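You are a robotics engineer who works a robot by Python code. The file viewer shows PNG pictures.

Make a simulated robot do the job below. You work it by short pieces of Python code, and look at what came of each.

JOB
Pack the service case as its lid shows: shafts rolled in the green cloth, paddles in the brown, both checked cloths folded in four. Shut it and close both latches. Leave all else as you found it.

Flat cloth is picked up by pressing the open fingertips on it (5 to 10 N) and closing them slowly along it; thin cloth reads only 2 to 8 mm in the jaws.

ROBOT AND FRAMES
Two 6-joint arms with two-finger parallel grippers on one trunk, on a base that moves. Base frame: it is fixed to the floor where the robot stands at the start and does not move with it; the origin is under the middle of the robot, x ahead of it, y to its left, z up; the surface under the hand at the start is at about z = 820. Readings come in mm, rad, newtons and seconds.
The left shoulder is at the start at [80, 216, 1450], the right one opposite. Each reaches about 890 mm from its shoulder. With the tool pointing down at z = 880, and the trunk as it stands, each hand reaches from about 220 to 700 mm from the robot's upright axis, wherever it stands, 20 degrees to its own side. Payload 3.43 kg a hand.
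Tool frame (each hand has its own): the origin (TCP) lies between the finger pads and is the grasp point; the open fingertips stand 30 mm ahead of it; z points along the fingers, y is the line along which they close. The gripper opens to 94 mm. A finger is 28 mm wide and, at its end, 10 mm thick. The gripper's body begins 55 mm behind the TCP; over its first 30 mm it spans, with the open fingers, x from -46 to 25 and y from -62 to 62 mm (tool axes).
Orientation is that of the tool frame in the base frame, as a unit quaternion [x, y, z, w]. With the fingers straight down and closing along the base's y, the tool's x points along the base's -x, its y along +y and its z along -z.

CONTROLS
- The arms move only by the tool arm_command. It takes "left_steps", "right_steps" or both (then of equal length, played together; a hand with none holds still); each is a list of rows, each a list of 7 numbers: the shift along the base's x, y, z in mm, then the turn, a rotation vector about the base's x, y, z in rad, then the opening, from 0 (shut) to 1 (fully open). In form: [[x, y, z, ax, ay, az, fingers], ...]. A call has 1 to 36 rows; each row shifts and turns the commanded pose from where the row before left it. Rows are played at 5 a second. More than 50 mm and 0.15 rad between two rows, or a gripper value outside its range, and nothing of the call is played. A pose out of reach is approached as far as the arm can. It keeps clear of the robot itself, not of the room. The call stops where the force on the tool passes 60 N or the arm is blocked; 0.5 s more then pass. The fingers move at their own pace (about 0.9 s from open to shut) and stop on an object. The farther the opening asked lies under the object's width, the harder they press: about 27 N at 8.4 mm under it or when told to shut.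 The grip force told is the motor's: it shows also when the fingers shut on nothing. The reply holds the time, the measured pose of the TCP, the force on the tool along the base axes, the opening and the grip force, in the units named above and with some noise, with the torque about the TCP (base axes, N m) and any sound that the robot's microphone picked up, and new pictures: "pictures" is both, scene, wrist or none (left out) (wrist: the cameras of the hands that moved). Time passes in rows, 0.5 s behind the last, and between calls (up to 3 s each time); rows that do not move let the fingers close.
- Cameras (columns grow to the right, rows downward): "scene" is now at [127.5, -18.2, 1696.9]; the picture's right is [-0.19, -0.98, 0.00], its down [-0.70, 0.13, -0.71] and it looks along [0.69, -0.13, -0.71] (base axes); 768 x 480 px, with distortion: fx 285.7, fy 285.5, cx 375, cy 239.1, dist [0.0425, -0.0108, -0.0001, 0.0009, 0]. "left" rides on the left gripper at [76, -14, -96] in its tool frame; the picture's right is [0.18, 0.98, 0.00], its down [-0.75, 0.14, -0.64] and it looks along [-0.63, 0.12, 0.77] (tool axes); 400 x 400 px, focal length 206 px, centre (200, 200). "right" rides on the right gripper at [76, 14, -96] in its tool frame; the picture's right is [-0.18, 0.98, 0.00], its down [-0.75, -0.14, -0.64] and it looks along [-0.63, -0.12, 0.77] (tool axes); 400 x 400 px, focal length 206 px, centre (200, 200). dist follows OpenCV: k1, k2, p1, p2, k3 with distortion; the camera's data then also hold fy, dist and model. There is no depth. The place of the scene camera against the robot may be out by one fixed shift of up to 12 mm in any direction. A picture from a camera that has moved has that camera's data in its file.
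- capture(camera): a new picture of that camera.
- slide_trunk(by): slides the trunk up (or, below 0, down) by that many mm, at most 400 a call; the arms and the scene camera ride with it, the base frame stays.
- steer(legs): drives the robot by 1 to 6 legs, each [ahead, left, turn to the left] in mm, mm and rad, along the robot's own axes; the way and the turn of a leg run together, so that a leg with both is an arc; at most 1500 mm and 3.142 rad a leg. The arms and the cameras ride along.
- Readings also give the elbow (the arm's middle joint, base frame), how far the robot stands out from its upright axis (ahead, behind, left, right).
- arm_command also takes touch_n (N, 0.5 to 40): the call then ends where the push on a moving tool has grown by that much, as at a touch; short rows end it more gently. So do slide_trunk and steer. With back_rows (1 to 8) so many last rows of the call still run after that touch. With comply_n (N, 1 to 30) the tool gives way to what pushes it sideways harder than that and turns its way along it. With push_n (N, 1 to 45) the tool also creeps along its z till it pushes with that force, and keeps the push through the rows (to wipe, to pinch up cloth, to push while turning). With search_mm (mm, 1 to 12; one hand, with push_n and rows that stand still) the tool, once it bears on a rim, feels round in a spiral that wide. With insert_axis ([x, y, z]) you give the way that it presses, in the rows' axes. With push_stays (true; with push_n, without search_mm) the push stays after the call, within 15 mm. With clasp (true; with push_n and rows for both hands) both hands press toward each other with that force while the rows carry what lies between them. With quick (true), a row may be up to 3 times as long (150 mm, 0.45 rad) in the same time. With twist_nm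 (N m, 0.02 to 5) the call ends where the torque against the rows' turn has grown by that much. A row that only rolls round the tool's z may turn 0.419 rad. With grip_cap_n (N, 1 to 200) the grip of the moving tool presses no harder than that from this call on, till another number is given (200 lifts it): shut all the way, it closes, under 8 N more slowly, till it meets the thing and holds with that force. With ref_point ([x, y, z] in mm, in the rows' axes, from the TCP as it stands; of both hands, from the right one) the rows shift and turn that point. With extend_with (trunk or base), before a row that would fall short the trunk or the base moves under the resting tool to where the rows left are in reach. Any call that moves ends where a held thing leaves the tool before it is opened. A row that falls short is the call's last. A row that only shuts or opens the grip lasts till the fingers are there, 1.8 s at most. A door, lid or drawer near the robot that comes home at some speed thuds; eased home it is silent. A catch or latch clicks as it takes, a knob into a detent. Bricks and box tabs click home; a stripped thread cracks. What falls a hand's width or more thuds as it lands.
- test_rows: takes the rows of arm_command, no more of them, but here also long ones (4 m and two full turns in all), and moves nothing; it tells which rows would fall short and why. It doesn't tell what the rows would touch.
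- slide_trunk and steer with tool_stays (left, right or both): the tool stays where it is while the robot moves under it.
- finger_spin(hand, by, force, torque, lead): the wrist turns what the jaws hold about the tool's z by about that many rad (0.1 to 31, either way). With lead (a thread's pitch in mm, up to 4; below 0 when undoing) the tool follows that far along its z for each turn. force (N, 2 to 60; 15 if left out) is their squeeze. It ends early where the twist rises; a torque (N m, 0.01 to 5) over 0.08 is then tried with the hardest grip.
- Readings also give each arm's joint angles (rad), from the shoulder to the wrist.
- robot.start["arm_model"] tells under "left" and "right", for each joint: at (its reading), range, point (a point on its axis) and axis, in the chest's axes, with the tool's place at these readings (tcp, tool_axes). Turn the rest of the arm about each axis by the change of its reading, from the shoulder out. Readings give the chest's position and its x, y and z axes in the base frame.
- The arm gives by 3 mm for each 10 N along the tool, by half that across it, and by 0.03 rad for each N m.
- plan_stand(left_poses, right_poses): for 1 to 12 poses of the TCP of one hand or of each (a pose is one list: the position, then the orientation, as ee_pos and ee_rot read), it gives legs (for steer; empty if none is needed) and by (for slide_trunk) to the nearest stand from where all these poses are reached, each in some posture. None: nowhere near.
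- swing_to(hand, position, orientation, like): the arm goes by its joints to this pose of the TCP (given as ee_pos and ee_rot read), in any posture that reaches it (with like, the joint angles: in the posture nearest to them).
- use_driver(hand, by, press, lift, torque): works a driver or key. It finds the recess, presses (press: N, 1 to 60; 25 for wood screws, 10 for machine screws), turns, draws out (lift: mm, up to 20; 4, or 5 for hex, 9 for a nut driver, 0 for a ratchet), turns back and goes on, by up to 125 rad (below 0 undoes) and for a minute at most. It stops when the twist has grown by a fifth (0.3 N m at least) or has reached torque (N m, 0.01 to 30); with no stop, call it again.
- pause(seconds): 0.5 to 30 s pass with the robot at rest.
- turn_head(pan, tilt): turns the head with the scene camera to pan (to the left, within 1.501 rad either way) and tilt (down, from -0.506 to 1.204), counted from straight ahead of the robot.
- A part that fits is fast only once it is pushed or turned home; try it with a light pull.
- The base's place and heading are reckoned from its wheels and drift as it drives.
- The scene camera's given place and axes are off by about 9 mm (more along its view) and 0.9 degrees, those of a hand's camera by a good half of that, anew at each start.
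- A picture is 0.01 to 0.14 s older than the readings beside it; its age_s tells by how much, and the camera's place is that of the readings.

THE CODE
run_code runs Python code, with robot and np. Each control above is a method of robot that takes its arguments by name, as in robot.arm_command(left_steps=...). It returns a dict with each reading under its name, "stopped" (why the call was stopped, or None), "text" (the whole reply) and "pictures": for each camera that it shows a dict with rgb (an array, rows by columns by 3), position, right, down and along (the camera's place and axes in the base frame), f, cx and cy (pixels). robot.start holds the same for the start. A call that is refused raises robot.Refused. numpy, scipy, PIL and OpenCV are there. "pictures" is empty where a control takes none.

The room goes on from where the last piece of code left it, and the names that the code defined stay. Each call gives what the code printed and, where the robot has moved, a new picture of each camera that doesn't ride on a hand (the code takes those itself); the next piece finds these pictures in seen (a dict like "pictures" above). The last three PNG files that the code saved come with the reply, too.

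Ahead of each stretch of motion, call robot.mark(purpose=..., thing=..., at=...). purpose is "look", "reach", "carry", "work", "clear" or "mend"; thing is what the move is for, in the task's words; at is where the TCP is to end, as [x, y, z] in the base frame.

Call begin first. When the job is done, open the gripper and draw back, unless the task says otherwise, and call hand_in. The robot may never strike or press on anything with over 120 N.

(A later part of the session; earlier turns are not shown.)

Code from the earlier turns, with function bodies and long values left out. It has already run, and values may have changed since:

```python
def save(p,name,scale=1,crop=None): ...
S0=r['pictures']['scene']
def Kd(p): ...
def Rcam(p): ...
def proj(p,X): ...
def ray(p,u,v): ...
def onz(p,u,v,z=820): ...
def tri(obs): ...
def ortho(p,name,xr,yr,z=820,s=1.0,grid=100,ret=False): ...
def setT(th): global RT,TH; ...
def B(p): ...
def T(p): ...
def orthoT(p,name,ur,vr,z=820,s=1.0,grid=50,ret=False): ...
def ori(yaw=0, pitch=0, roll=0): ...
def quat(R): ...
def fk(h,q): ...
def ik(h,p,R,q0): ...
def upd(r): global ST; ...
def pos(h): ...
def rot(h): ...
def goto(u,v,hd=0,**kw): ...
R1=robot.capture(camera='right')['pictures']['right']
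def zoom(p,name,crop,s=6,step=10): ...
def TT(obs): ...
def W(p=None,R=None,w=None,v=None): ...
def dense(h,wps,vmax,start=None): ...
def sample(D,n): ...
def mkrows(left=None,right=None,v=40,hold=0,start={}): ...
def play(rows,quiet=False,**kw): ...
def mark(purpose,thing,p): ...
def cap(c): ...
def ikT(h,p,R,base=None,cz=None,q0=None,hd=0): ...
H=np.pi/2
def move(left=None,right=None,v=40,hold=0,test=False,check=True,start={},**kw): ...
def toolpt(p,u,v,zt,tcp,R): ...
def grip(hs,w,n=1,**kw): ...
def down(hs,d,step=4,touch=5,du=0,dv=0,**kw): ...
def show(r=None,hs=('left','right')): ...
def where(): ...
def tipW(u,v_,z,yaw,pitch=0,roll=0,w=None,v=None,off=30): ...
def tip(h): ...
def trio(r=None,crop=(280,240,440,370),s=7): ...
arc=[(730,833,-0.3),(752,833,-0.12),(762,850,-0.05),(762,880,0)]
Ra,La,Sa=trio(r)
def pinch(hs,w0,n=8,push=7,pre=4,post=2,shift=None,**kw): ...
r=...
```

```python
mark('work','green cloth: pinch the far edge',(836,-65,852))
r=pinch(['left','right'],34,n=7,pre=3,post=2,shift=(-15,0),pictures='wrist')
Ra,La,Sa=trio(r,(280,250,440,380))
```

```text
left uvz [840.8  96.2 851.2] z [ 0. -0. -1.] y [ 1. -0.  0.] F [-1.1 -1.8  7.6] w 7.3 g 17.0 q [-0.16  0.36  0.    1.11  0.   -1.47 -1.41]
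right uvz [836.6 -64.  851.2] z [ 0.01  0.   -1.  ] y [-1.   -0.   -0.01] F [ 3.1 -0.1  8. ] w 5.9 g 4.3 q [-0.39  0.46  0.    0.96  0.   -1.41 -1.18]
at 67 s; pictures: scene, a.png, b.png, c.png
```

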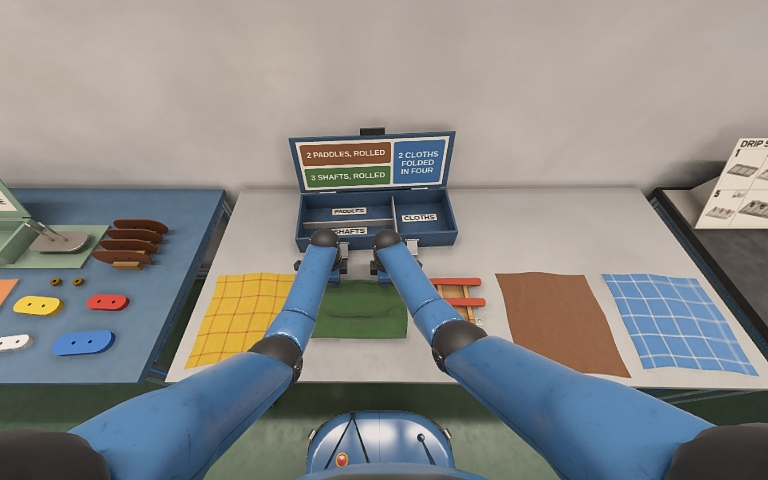

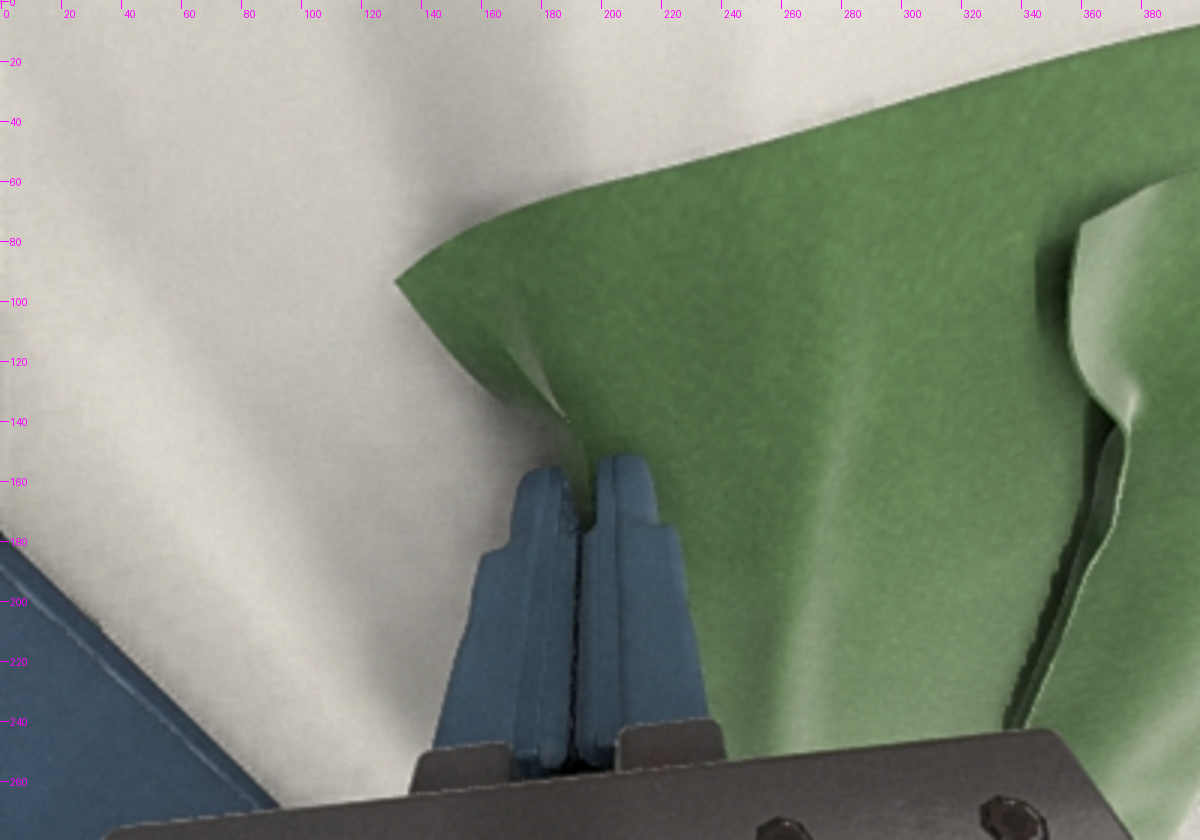

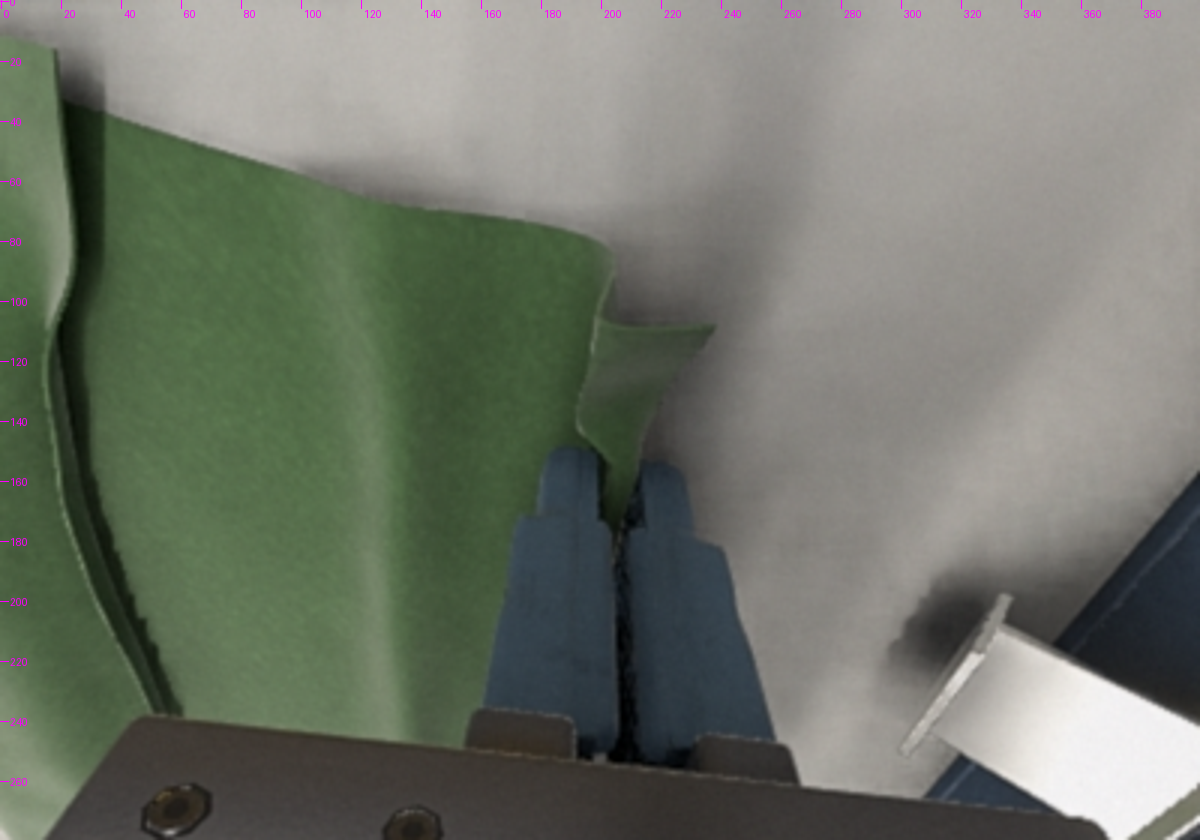

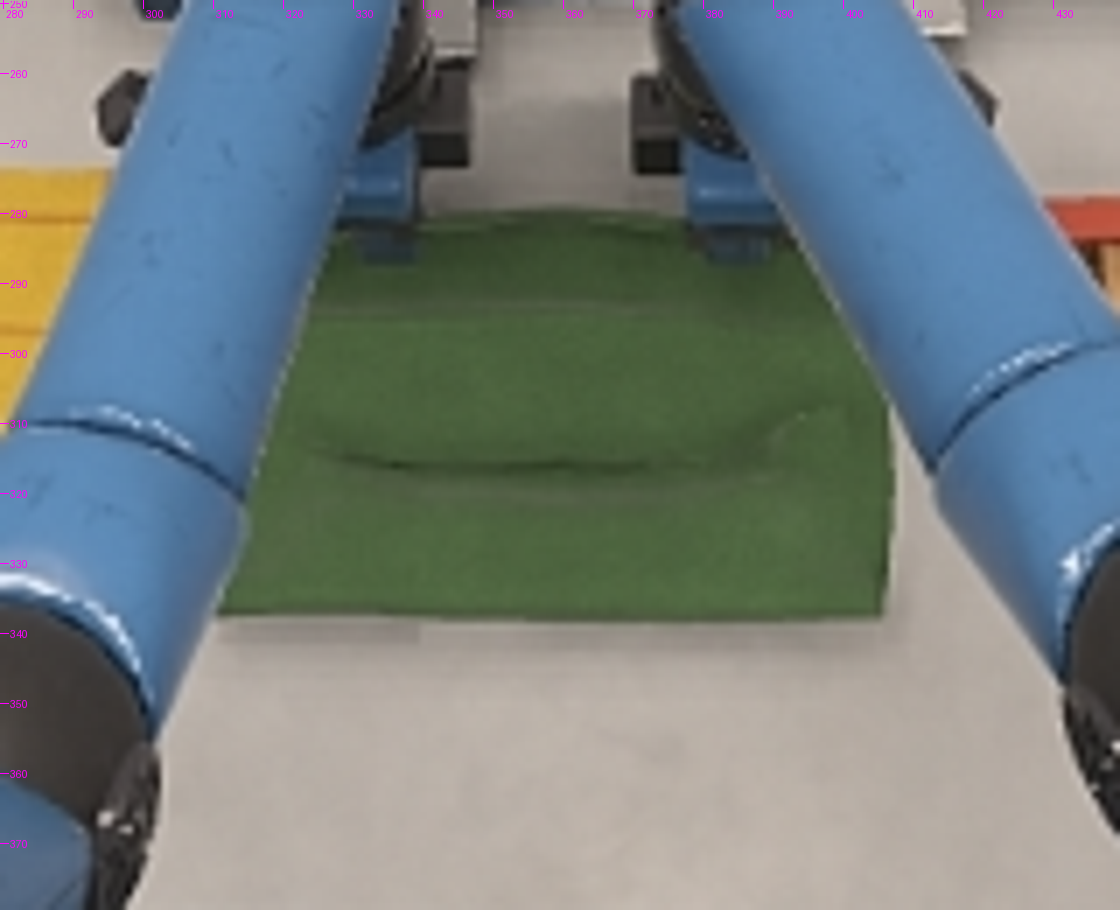

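```python
arc=[(826,850,0),(785,892,0.05),(715,905,0.15),(645,882,0.25),(594,843,0.3)]
mark('work','green cloth: wind the long end round the shafts',(585,-64,872))
r=move(right=[tipW(u,-64,z,H,p) for u,z,p in arc],left=[tipW(u+3,96,z,-H,p) for u,z,p in arc],v=20,pictures='wrist')
Ra,La,Sa=trio(r,(280,270,440,400))
```

```text
left uvz [588.6  94.9 868.3] z [ 0.29  0.   -0.96] y [0.96 0.01 0.29] F [-2.5 -5.7 -1.9] w 7.3 g 16.6 q [-0.48 -0.5   0.    2.03 -0.14 -1.27 -1.06]
right uvz [583.9 -64.7 867.1] z [ 0.29  0.   -0.96] y [-0.96  0.   -0.29] F [-0.4  0.8 -0.4] w 1.8 g 27.1 q [-0.9  -0.3   0.    1.9  -0.23 -1.41 -0.66]
at 71 s; pictures: scene, a.png, b.png, c.png
```

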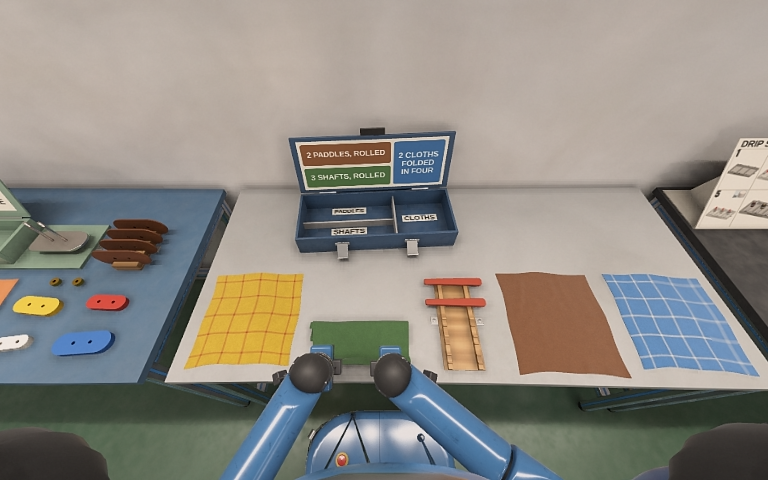

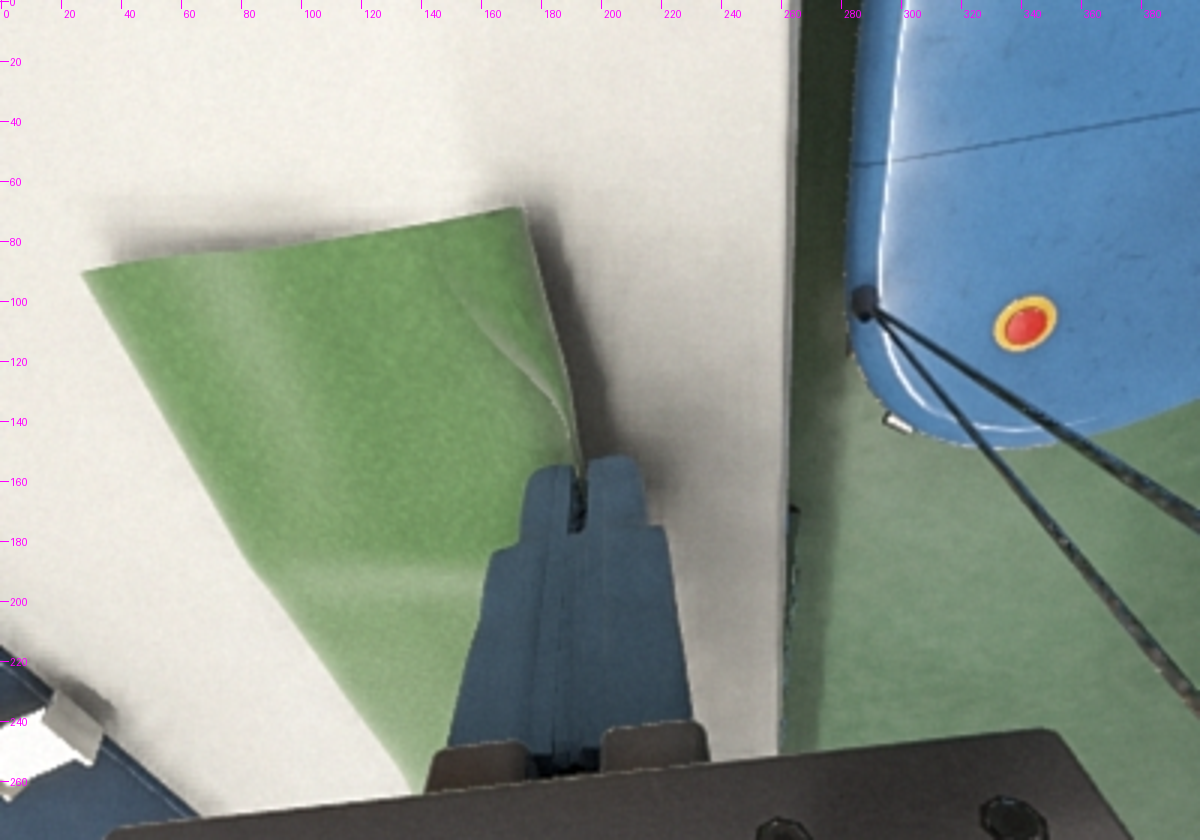

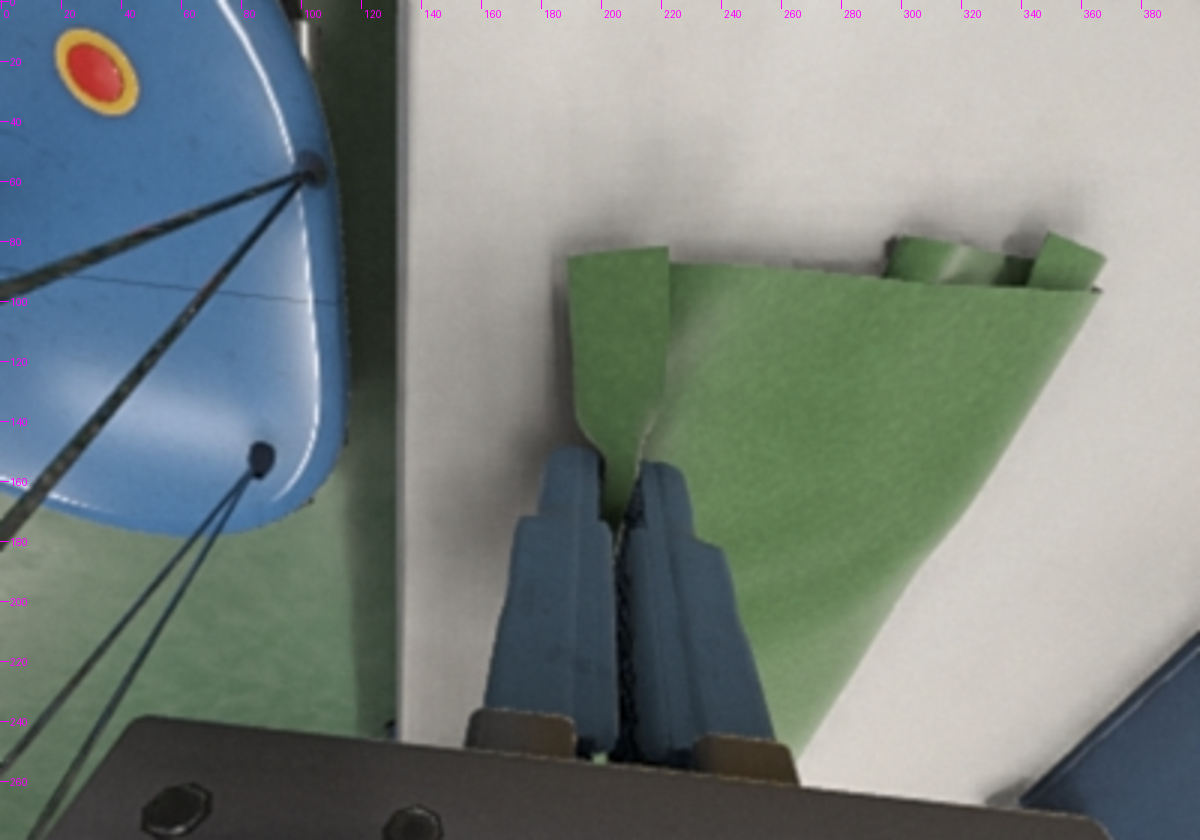

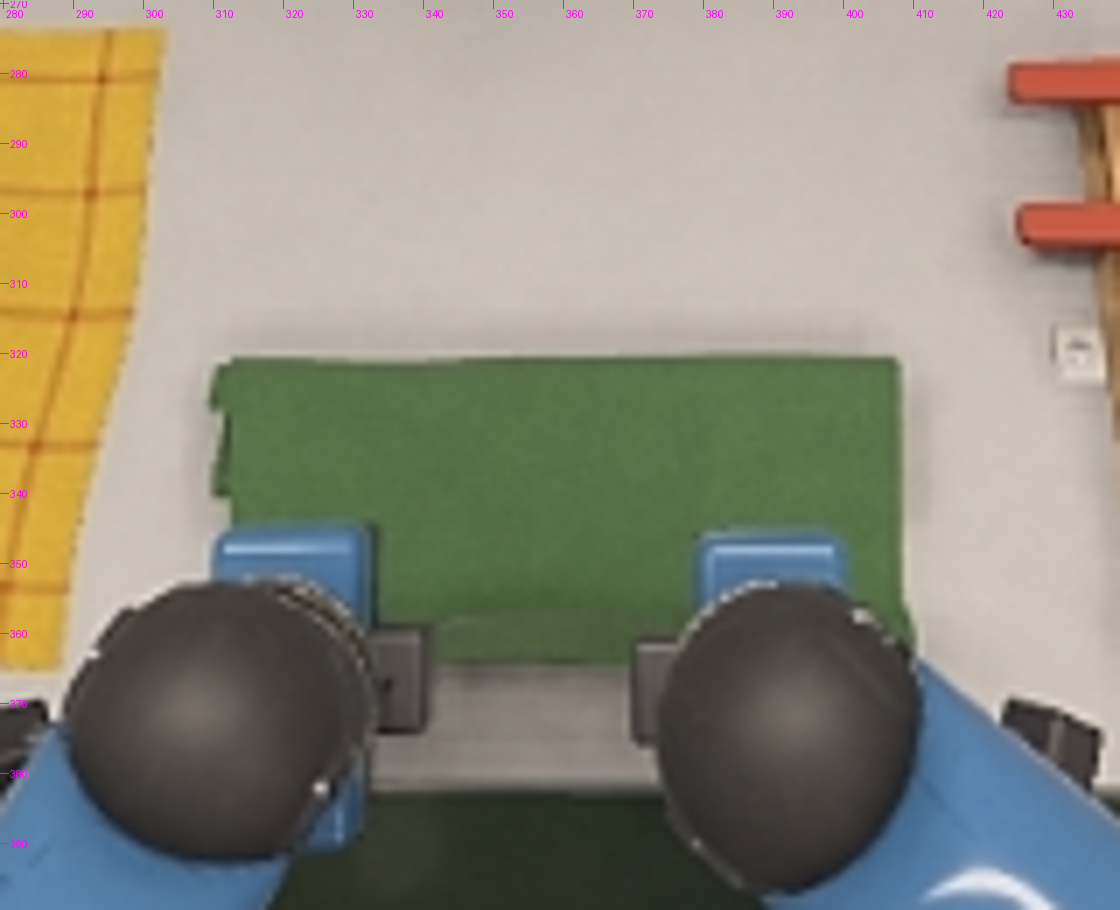

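```python
r=move(right=[tipW(583,-64,833,H,0.25)],left=[tipW(586,96,833,-H,0.25)],v=7)
mark('clear','green cloth: long end',(565,-64,890))
grip(['left','right'],20,2)
arc=[(566,833,0.1,20),(556,838,0.03,20),(560,868,0,30),(610,885,0,60),(672,875,0,90)]
vr=[-64,-64,-62,-52,-45]; vl=[96,96,96,90,85]
mark('reach','shaft bundle',(675,-45,856))
r=move(right=[tipW(u,y,z,H,p,w=w) for (u,z,p,w),y in zip(arc,vr)],left=[tipW(u+2,y,z,-H,p,w=w) for (u,z,p,w),y in zip(arc,vl)],v=16,pictures='wrist')
Ra,La,Sa=trio(r,(280,270,440,400))
```

```text
left uvz [578.3  95.9 862.6] z [ 0.25  0.   -0.97] y [ 0.97 -0.    0.25] F [-1.8 -4.3  0.2] w 7.3 g 17.1 q [-0.48 -0.5   0.    2.02 -0.12 -1.3  -1.08]
right uvz [575.3 -64.2 862.4] z [ 0.25 -0.   -0.97] y [-0.97 -0.   -0.25] F [-0.5 -0.3 -1.2] w 1.8 g 27.0 q [-0.91 -0.3   0.    1.89 -0.21 -1.43 -0.65]
left uvz [578.4  95.9 862.3] z [ 0.25  0.   -0.97] y [ 0.97 -0.    0.25] F [-0.4 -3.7 -0.1] w 20.3 g 0.1 q [-0.48 -0.5   0.    2.02 -0.12 -1.3  -1.08]
right uvz [575.5 -64.2 862.1] z [ 0.25 -0.   -0.97] y [-0.97 -0.   -0.25] F [-0.3 -0.1 -2.1] w 19.9 g 0.0 q [-0.91 -0.3   0.    1.89 -0.21 -1.43 -0.65]
left uvz [674.   85.1 905. ] z [-0. -0. -1.] y [ 1.  0. -0.] F [-2.4 -2.1  0.3] w 90.6 g 0.1 q [-0.29 -0.12  0.    1.88  0.   -1.77 -1.28]
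right uvz [672.1 -45.  905.3] z [-0. -0. -1.] y [-1. -0.  0.] F [-0.7  1.7 -1. ] w 90.3 g 0.1 q [-0.61  0.03  0.    1.72  0.   -1.76 -0.96]
at 80 s; pictures: scene, a.png, b.png, c.png
```

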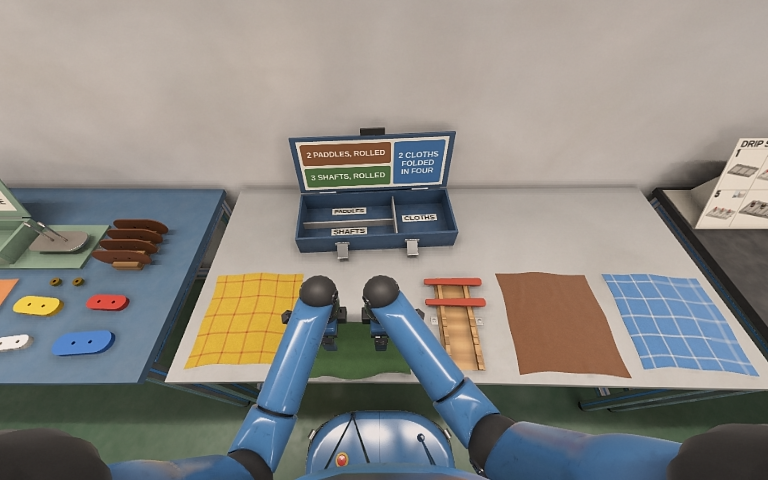

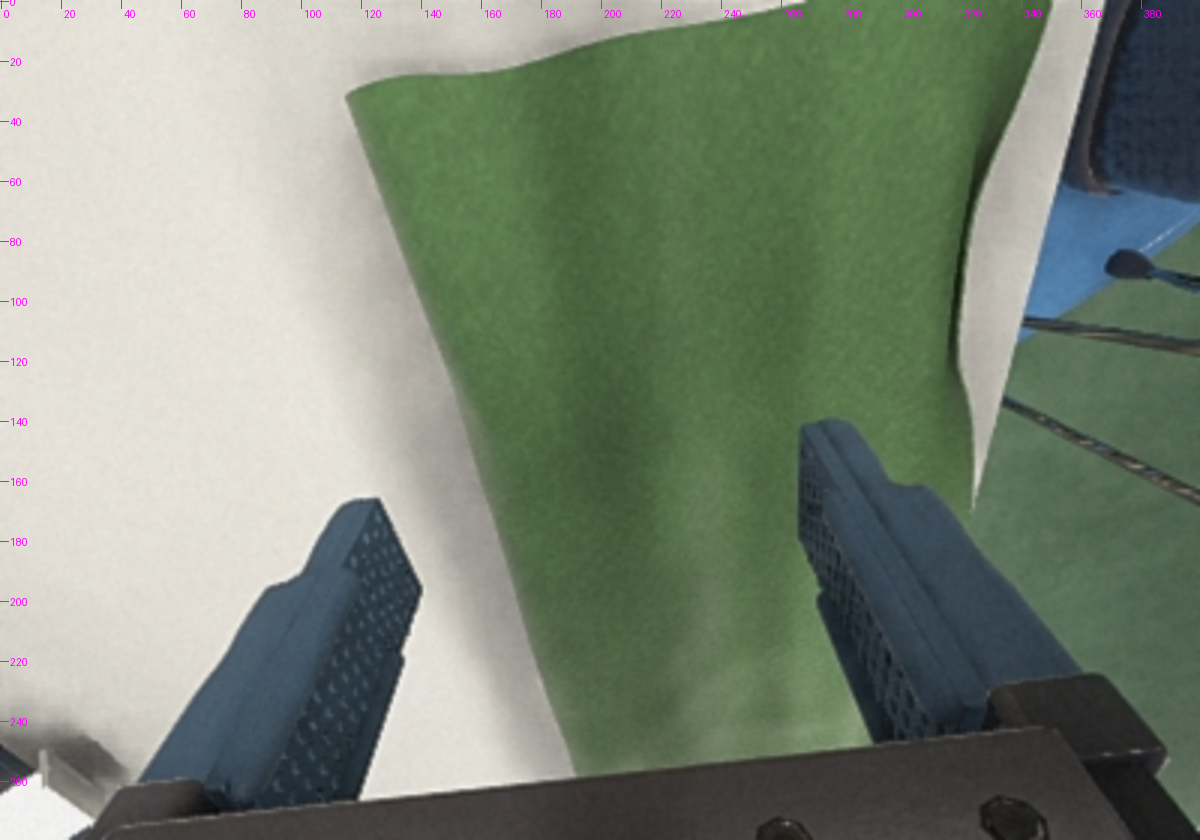

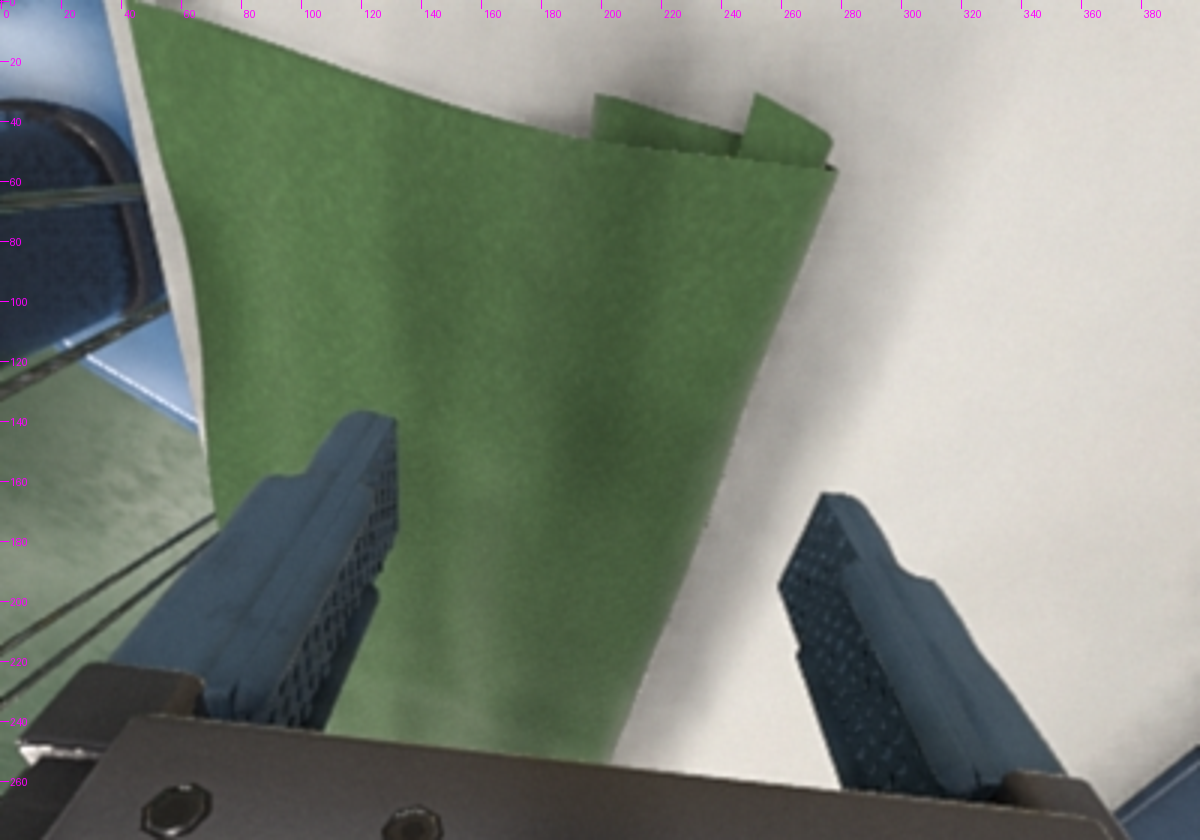

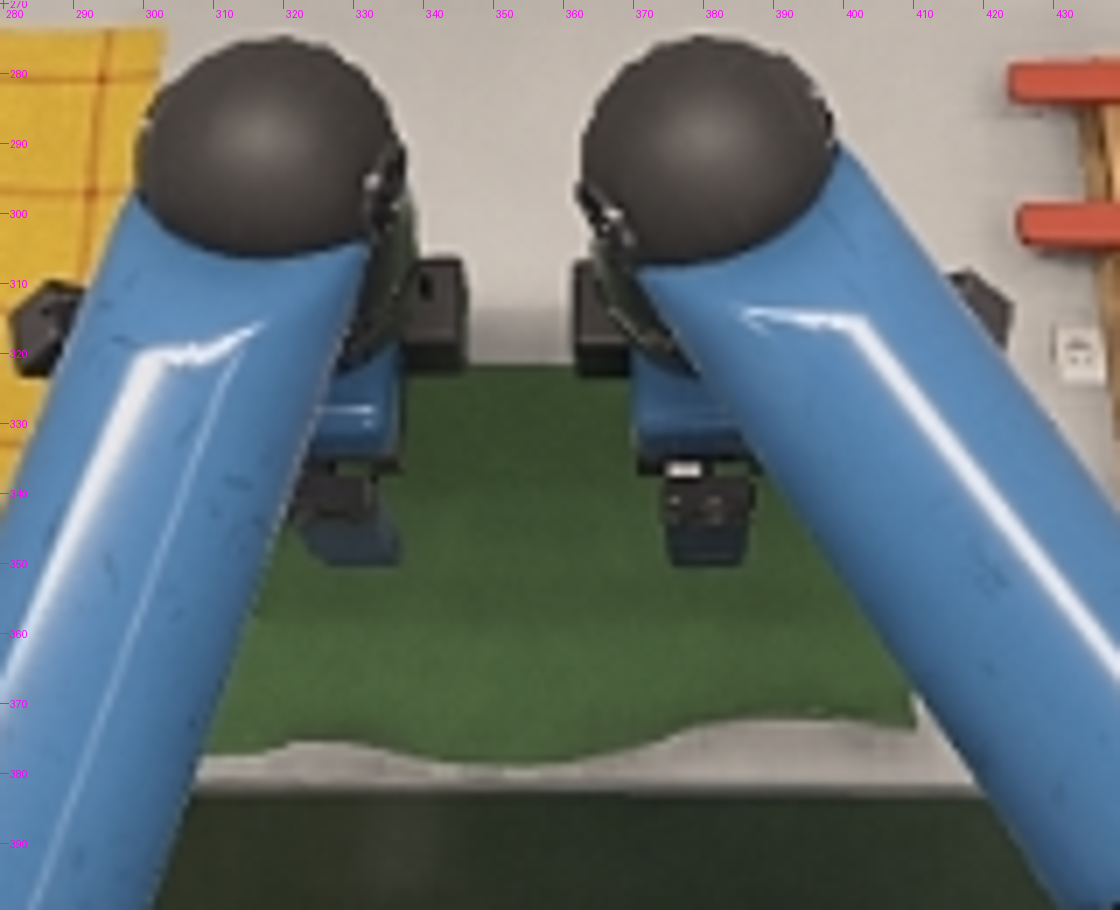

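```python
print('front R',[T(onz(Ra,*uv,835)).round(0) for uv in [(116,32),(155,140),(190,255)]])
print('front L',[T(onz(La,*uv,835)).round(0) for uv in [(278,56),(245,140),(204,250)]],'rear L',T(onz(La,198,32,828)).round(0))
print('tail',[T(onz(La,*uv,824)).round(0) for uv in [(45,2),(63,90)]],[T(onz(Ra,*uv,824)).round(0) for uv in [(349,2),(320,100)]])
r=move(right=[W((674,-45,856),ori(H),w=90)],left=[W((674,85,856),ori(-H),w=90)],v=14,pictures='wrist')
Ra,La,Sa=trio(r,(280,270,440,400))
```

```text
front R [array([ 711., -129.,  835.]), array([709., -56., 835.]), array([715., 111., 835.])]
front L [array([713., 157., 835.]), array([710.,  97., 835.]), array([707., -60., 835.])] rear L [658. 159. 828.]
tail [array([562., 155., 824.]), array([561., 105., 824.])] [array([ 564., -117.,  824.]), array([571., -60., 824.])]
left uvz [673.4  84.8 855.9] z [ 0.01  0.   -1.  ] y [ 1.   -0.    0.01] F [-0.9 -2.8  0.4] w 90.6 g 0.0 q [-0.29 -0.12  0.    1.73 -0.   -1.61 -1.28]
right uvz [673.8 -44.5 856. ] z [ 0.  0. -1.] y [-1.  0. -0.] F [-0.9  0.7 -1. ] w 90.3 g 0.0 q [-0.61  0.04  0.    1.57  0.   -1.6  -0.96]
at 82 s; pictures: scene, a.png, b.png, c.png
```

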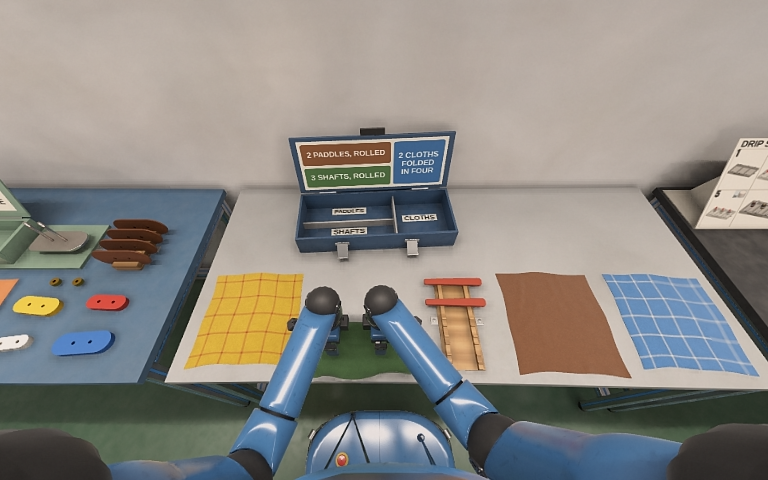

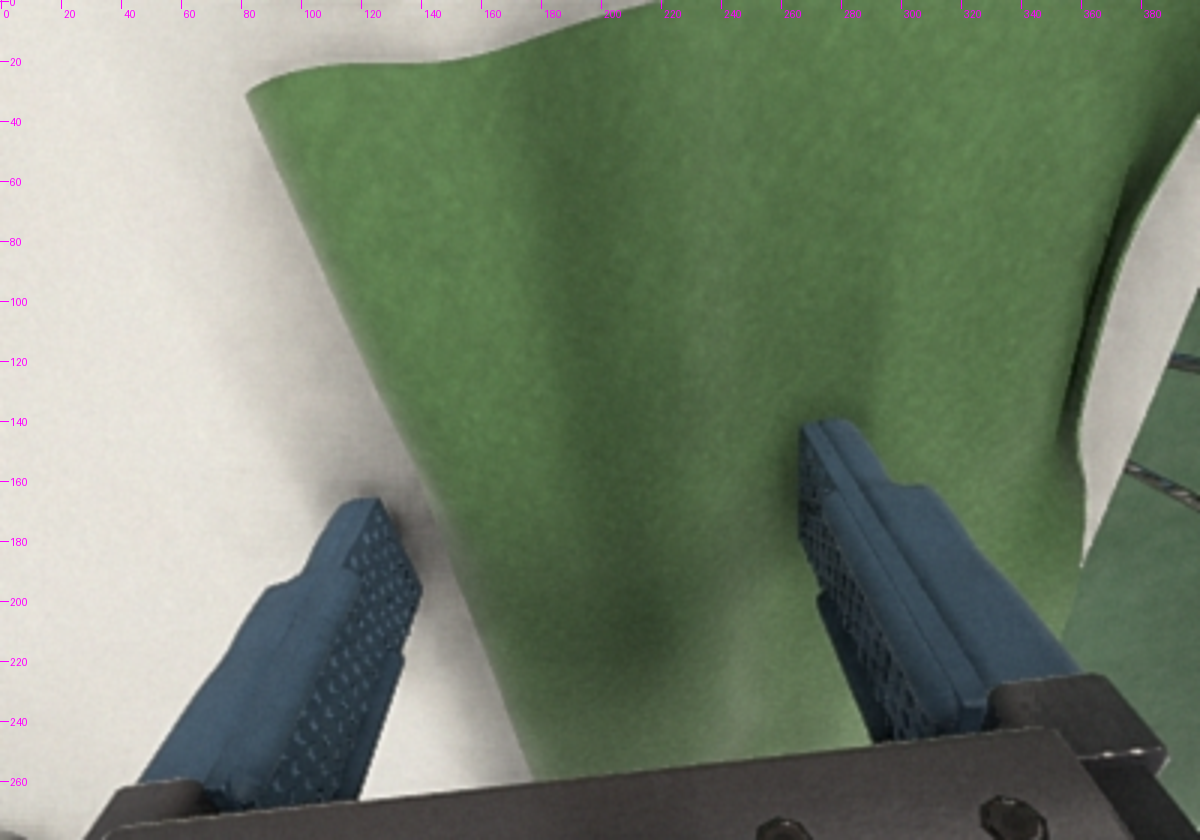

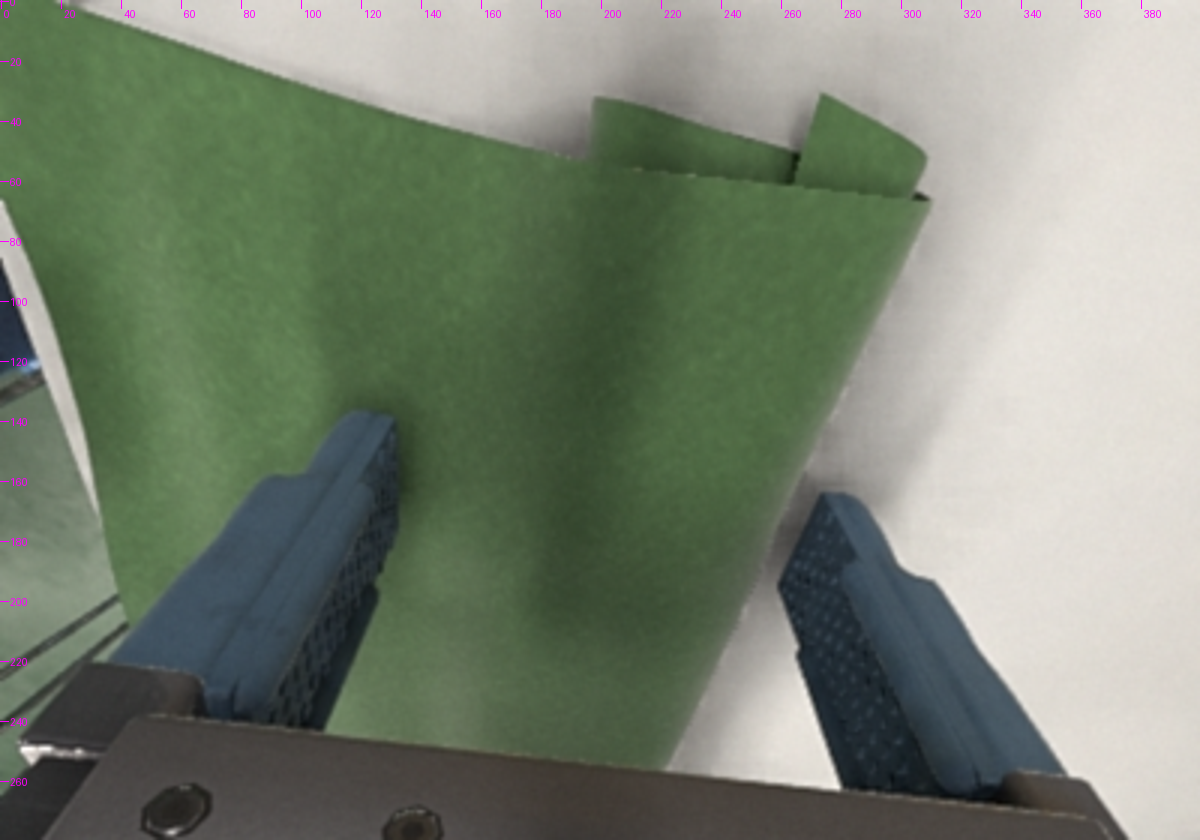

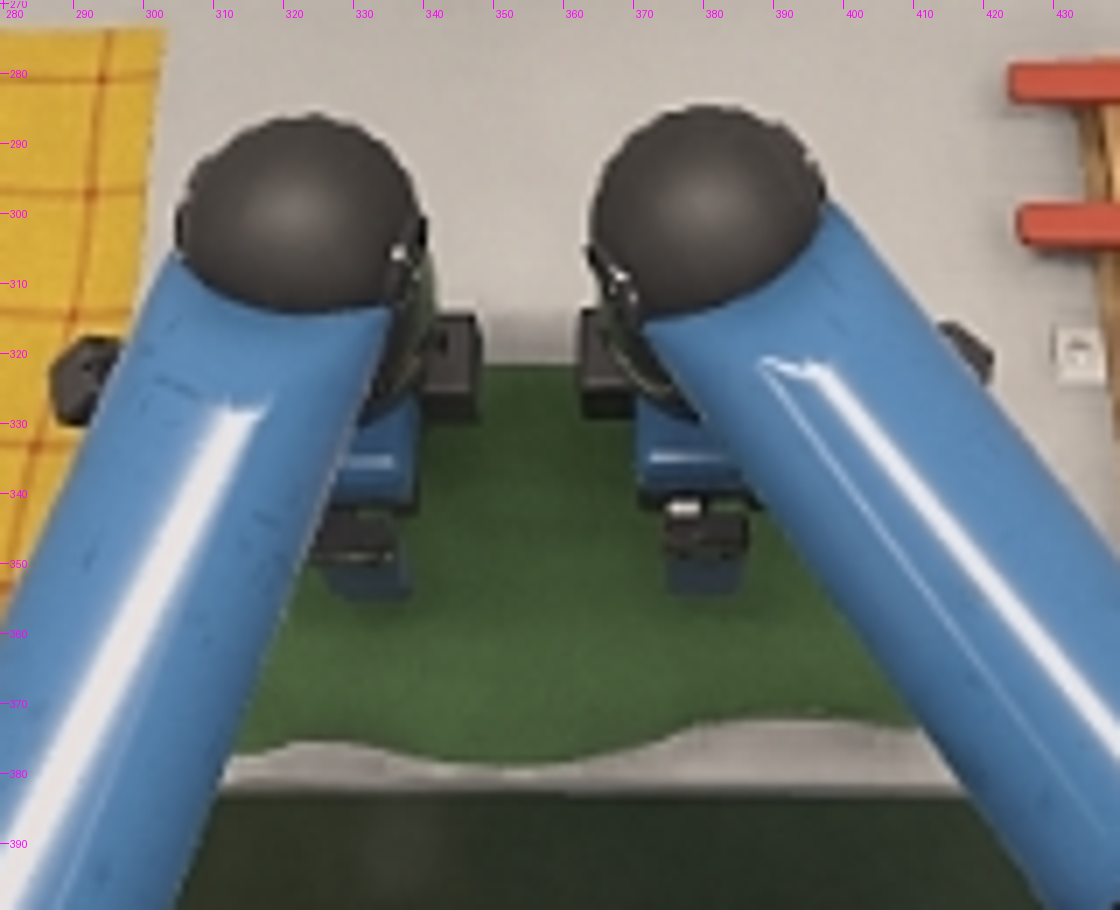

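```python
mark('work','shaft bundle: grip',(683,-45,854))
r=move(right=[W((683,-45,854.5),w=66)],left=[W((683,85,854.5),w=66)],v=3)
rows=[[0,0,0,0,0,0,w/94] for w in (58,50,42,30,0,0,0)]
r=play({'left_steps':rows,'right_steps':rows},grip_cap_n=14,pictures='wrist')
Ra,La,Sa=trio(r,(280,270,440,400))
```

```text
left uvz [683.8  84.9 854.6] z [ 0.  0. -1.] y [ 1. -0.  0.] F [-1.  -2.6 -1.9] w 65.5 g 0.0 q [-0.28 -0.09  0.    1.7  -0.   -1.6  -1.29]
right uvz [682.9 -44.8 854.4] z [ 0.  0. -1.] y [-1.  0. -0.] F [-1.7  1.  -1.2] w 65.8 g 0.0 q [-0.6   0.06  0.    1.54  0.   -1.59 -0.97]
left uvz [683.4  85.  854.8] z [ 0. -0. -1.] y [ 1. -0.  0.] F [-0.8 -4.6  0.7] w 43.4 g 13.0 q [-0.28 -0.09  0.    1.7  -0.   -1.6  -1.29]
right uvz [682.8 -45.  854.7] z [ 0.    0.01 -1.  ] y [-1.  0. -0.] F [0.  3.1 1. ] w 43.4 g 12.6 q [-0.6   0.05  0.    1.54  0.   -1.59 -0.98]
at 91 s; pictures: scene, a.png, b.png, c.png
```

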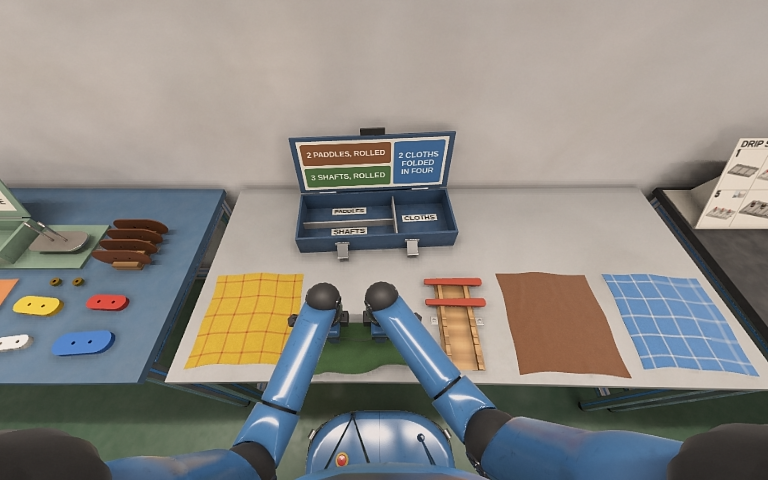

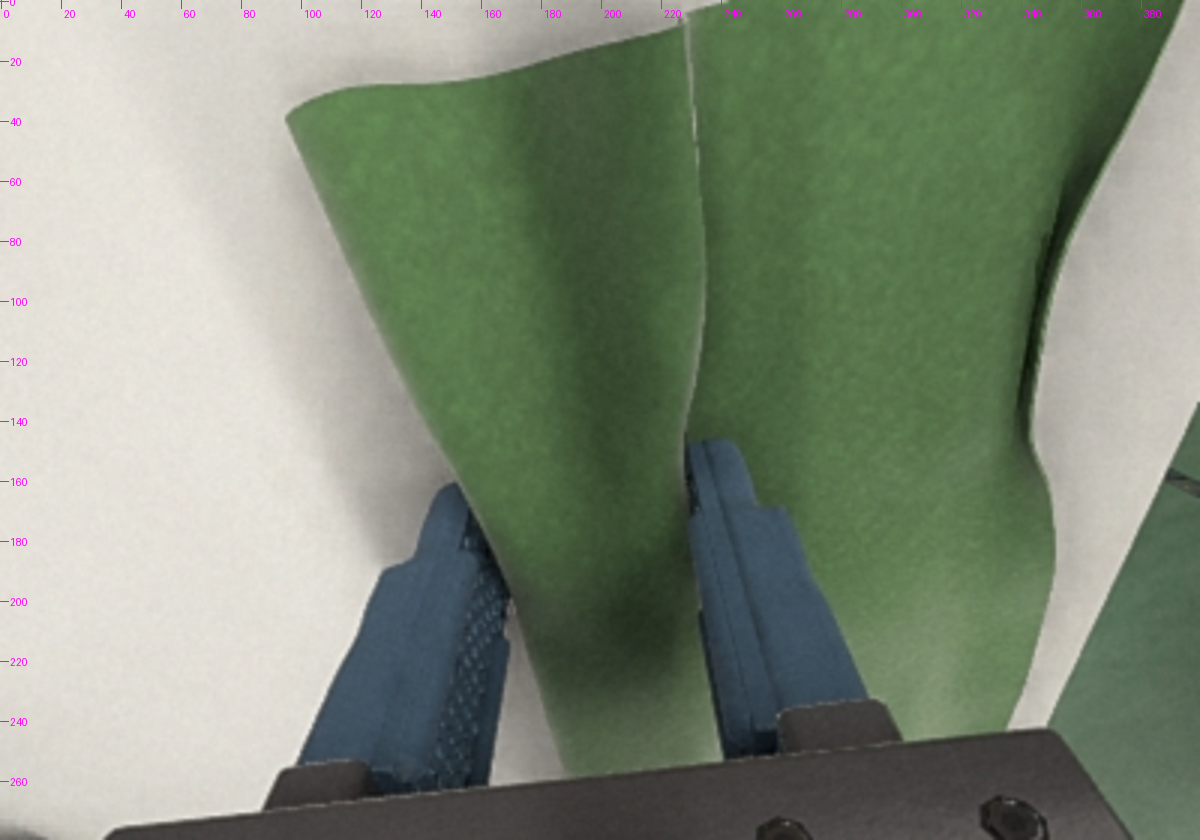

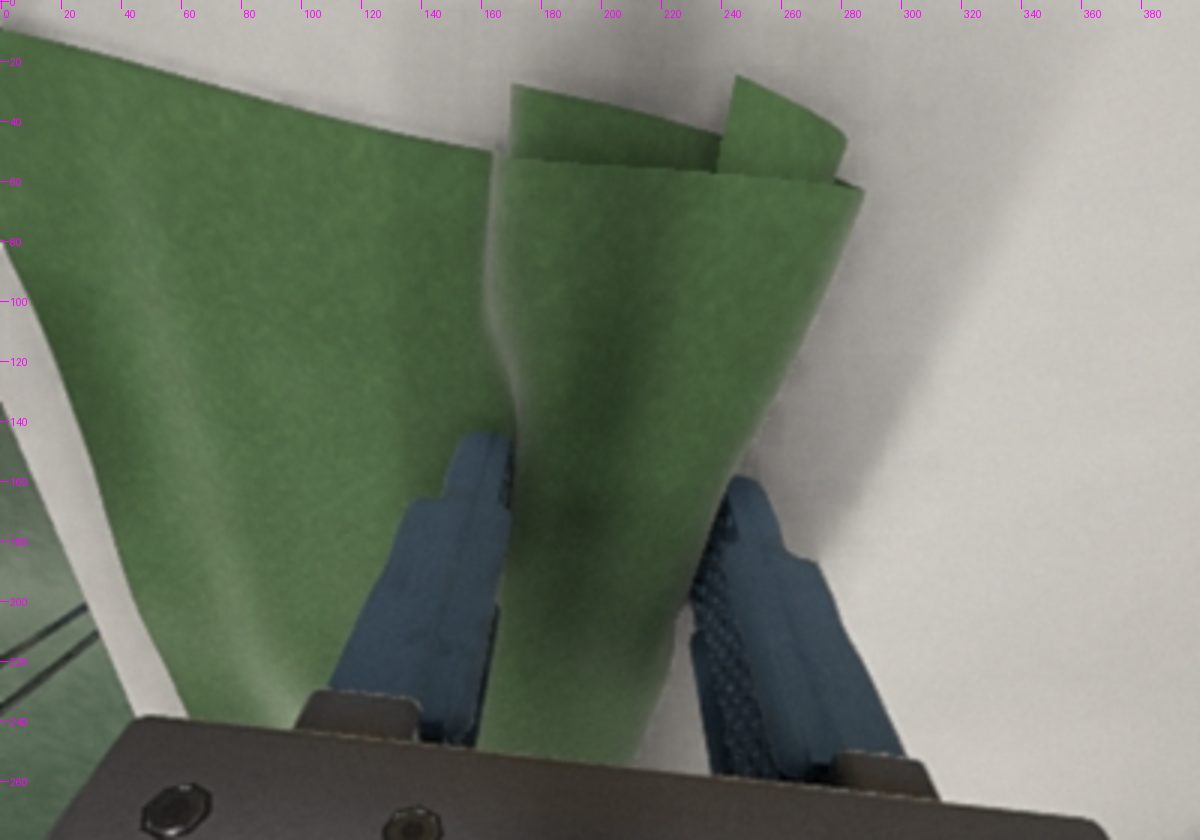

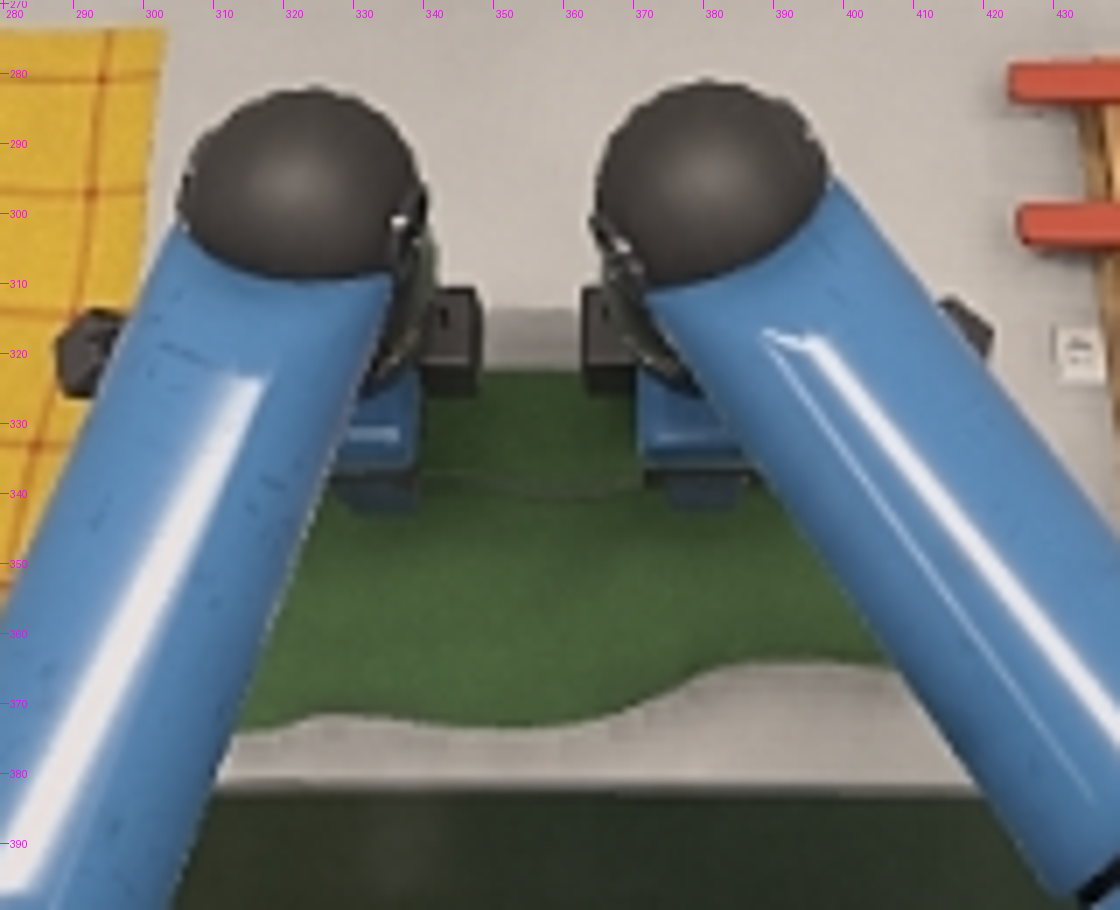

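```python
S3=cap('scene')
zoom(S3,'a.png',(280,120,470,270),7,10)
zoom(S0,'b.png',(140,140,345,290),7,10)
zoom(R1,'c.png',(120,110,400,280),5,10)
```

```text
at 91 s; pictures: a.png, b.png, c.png
```

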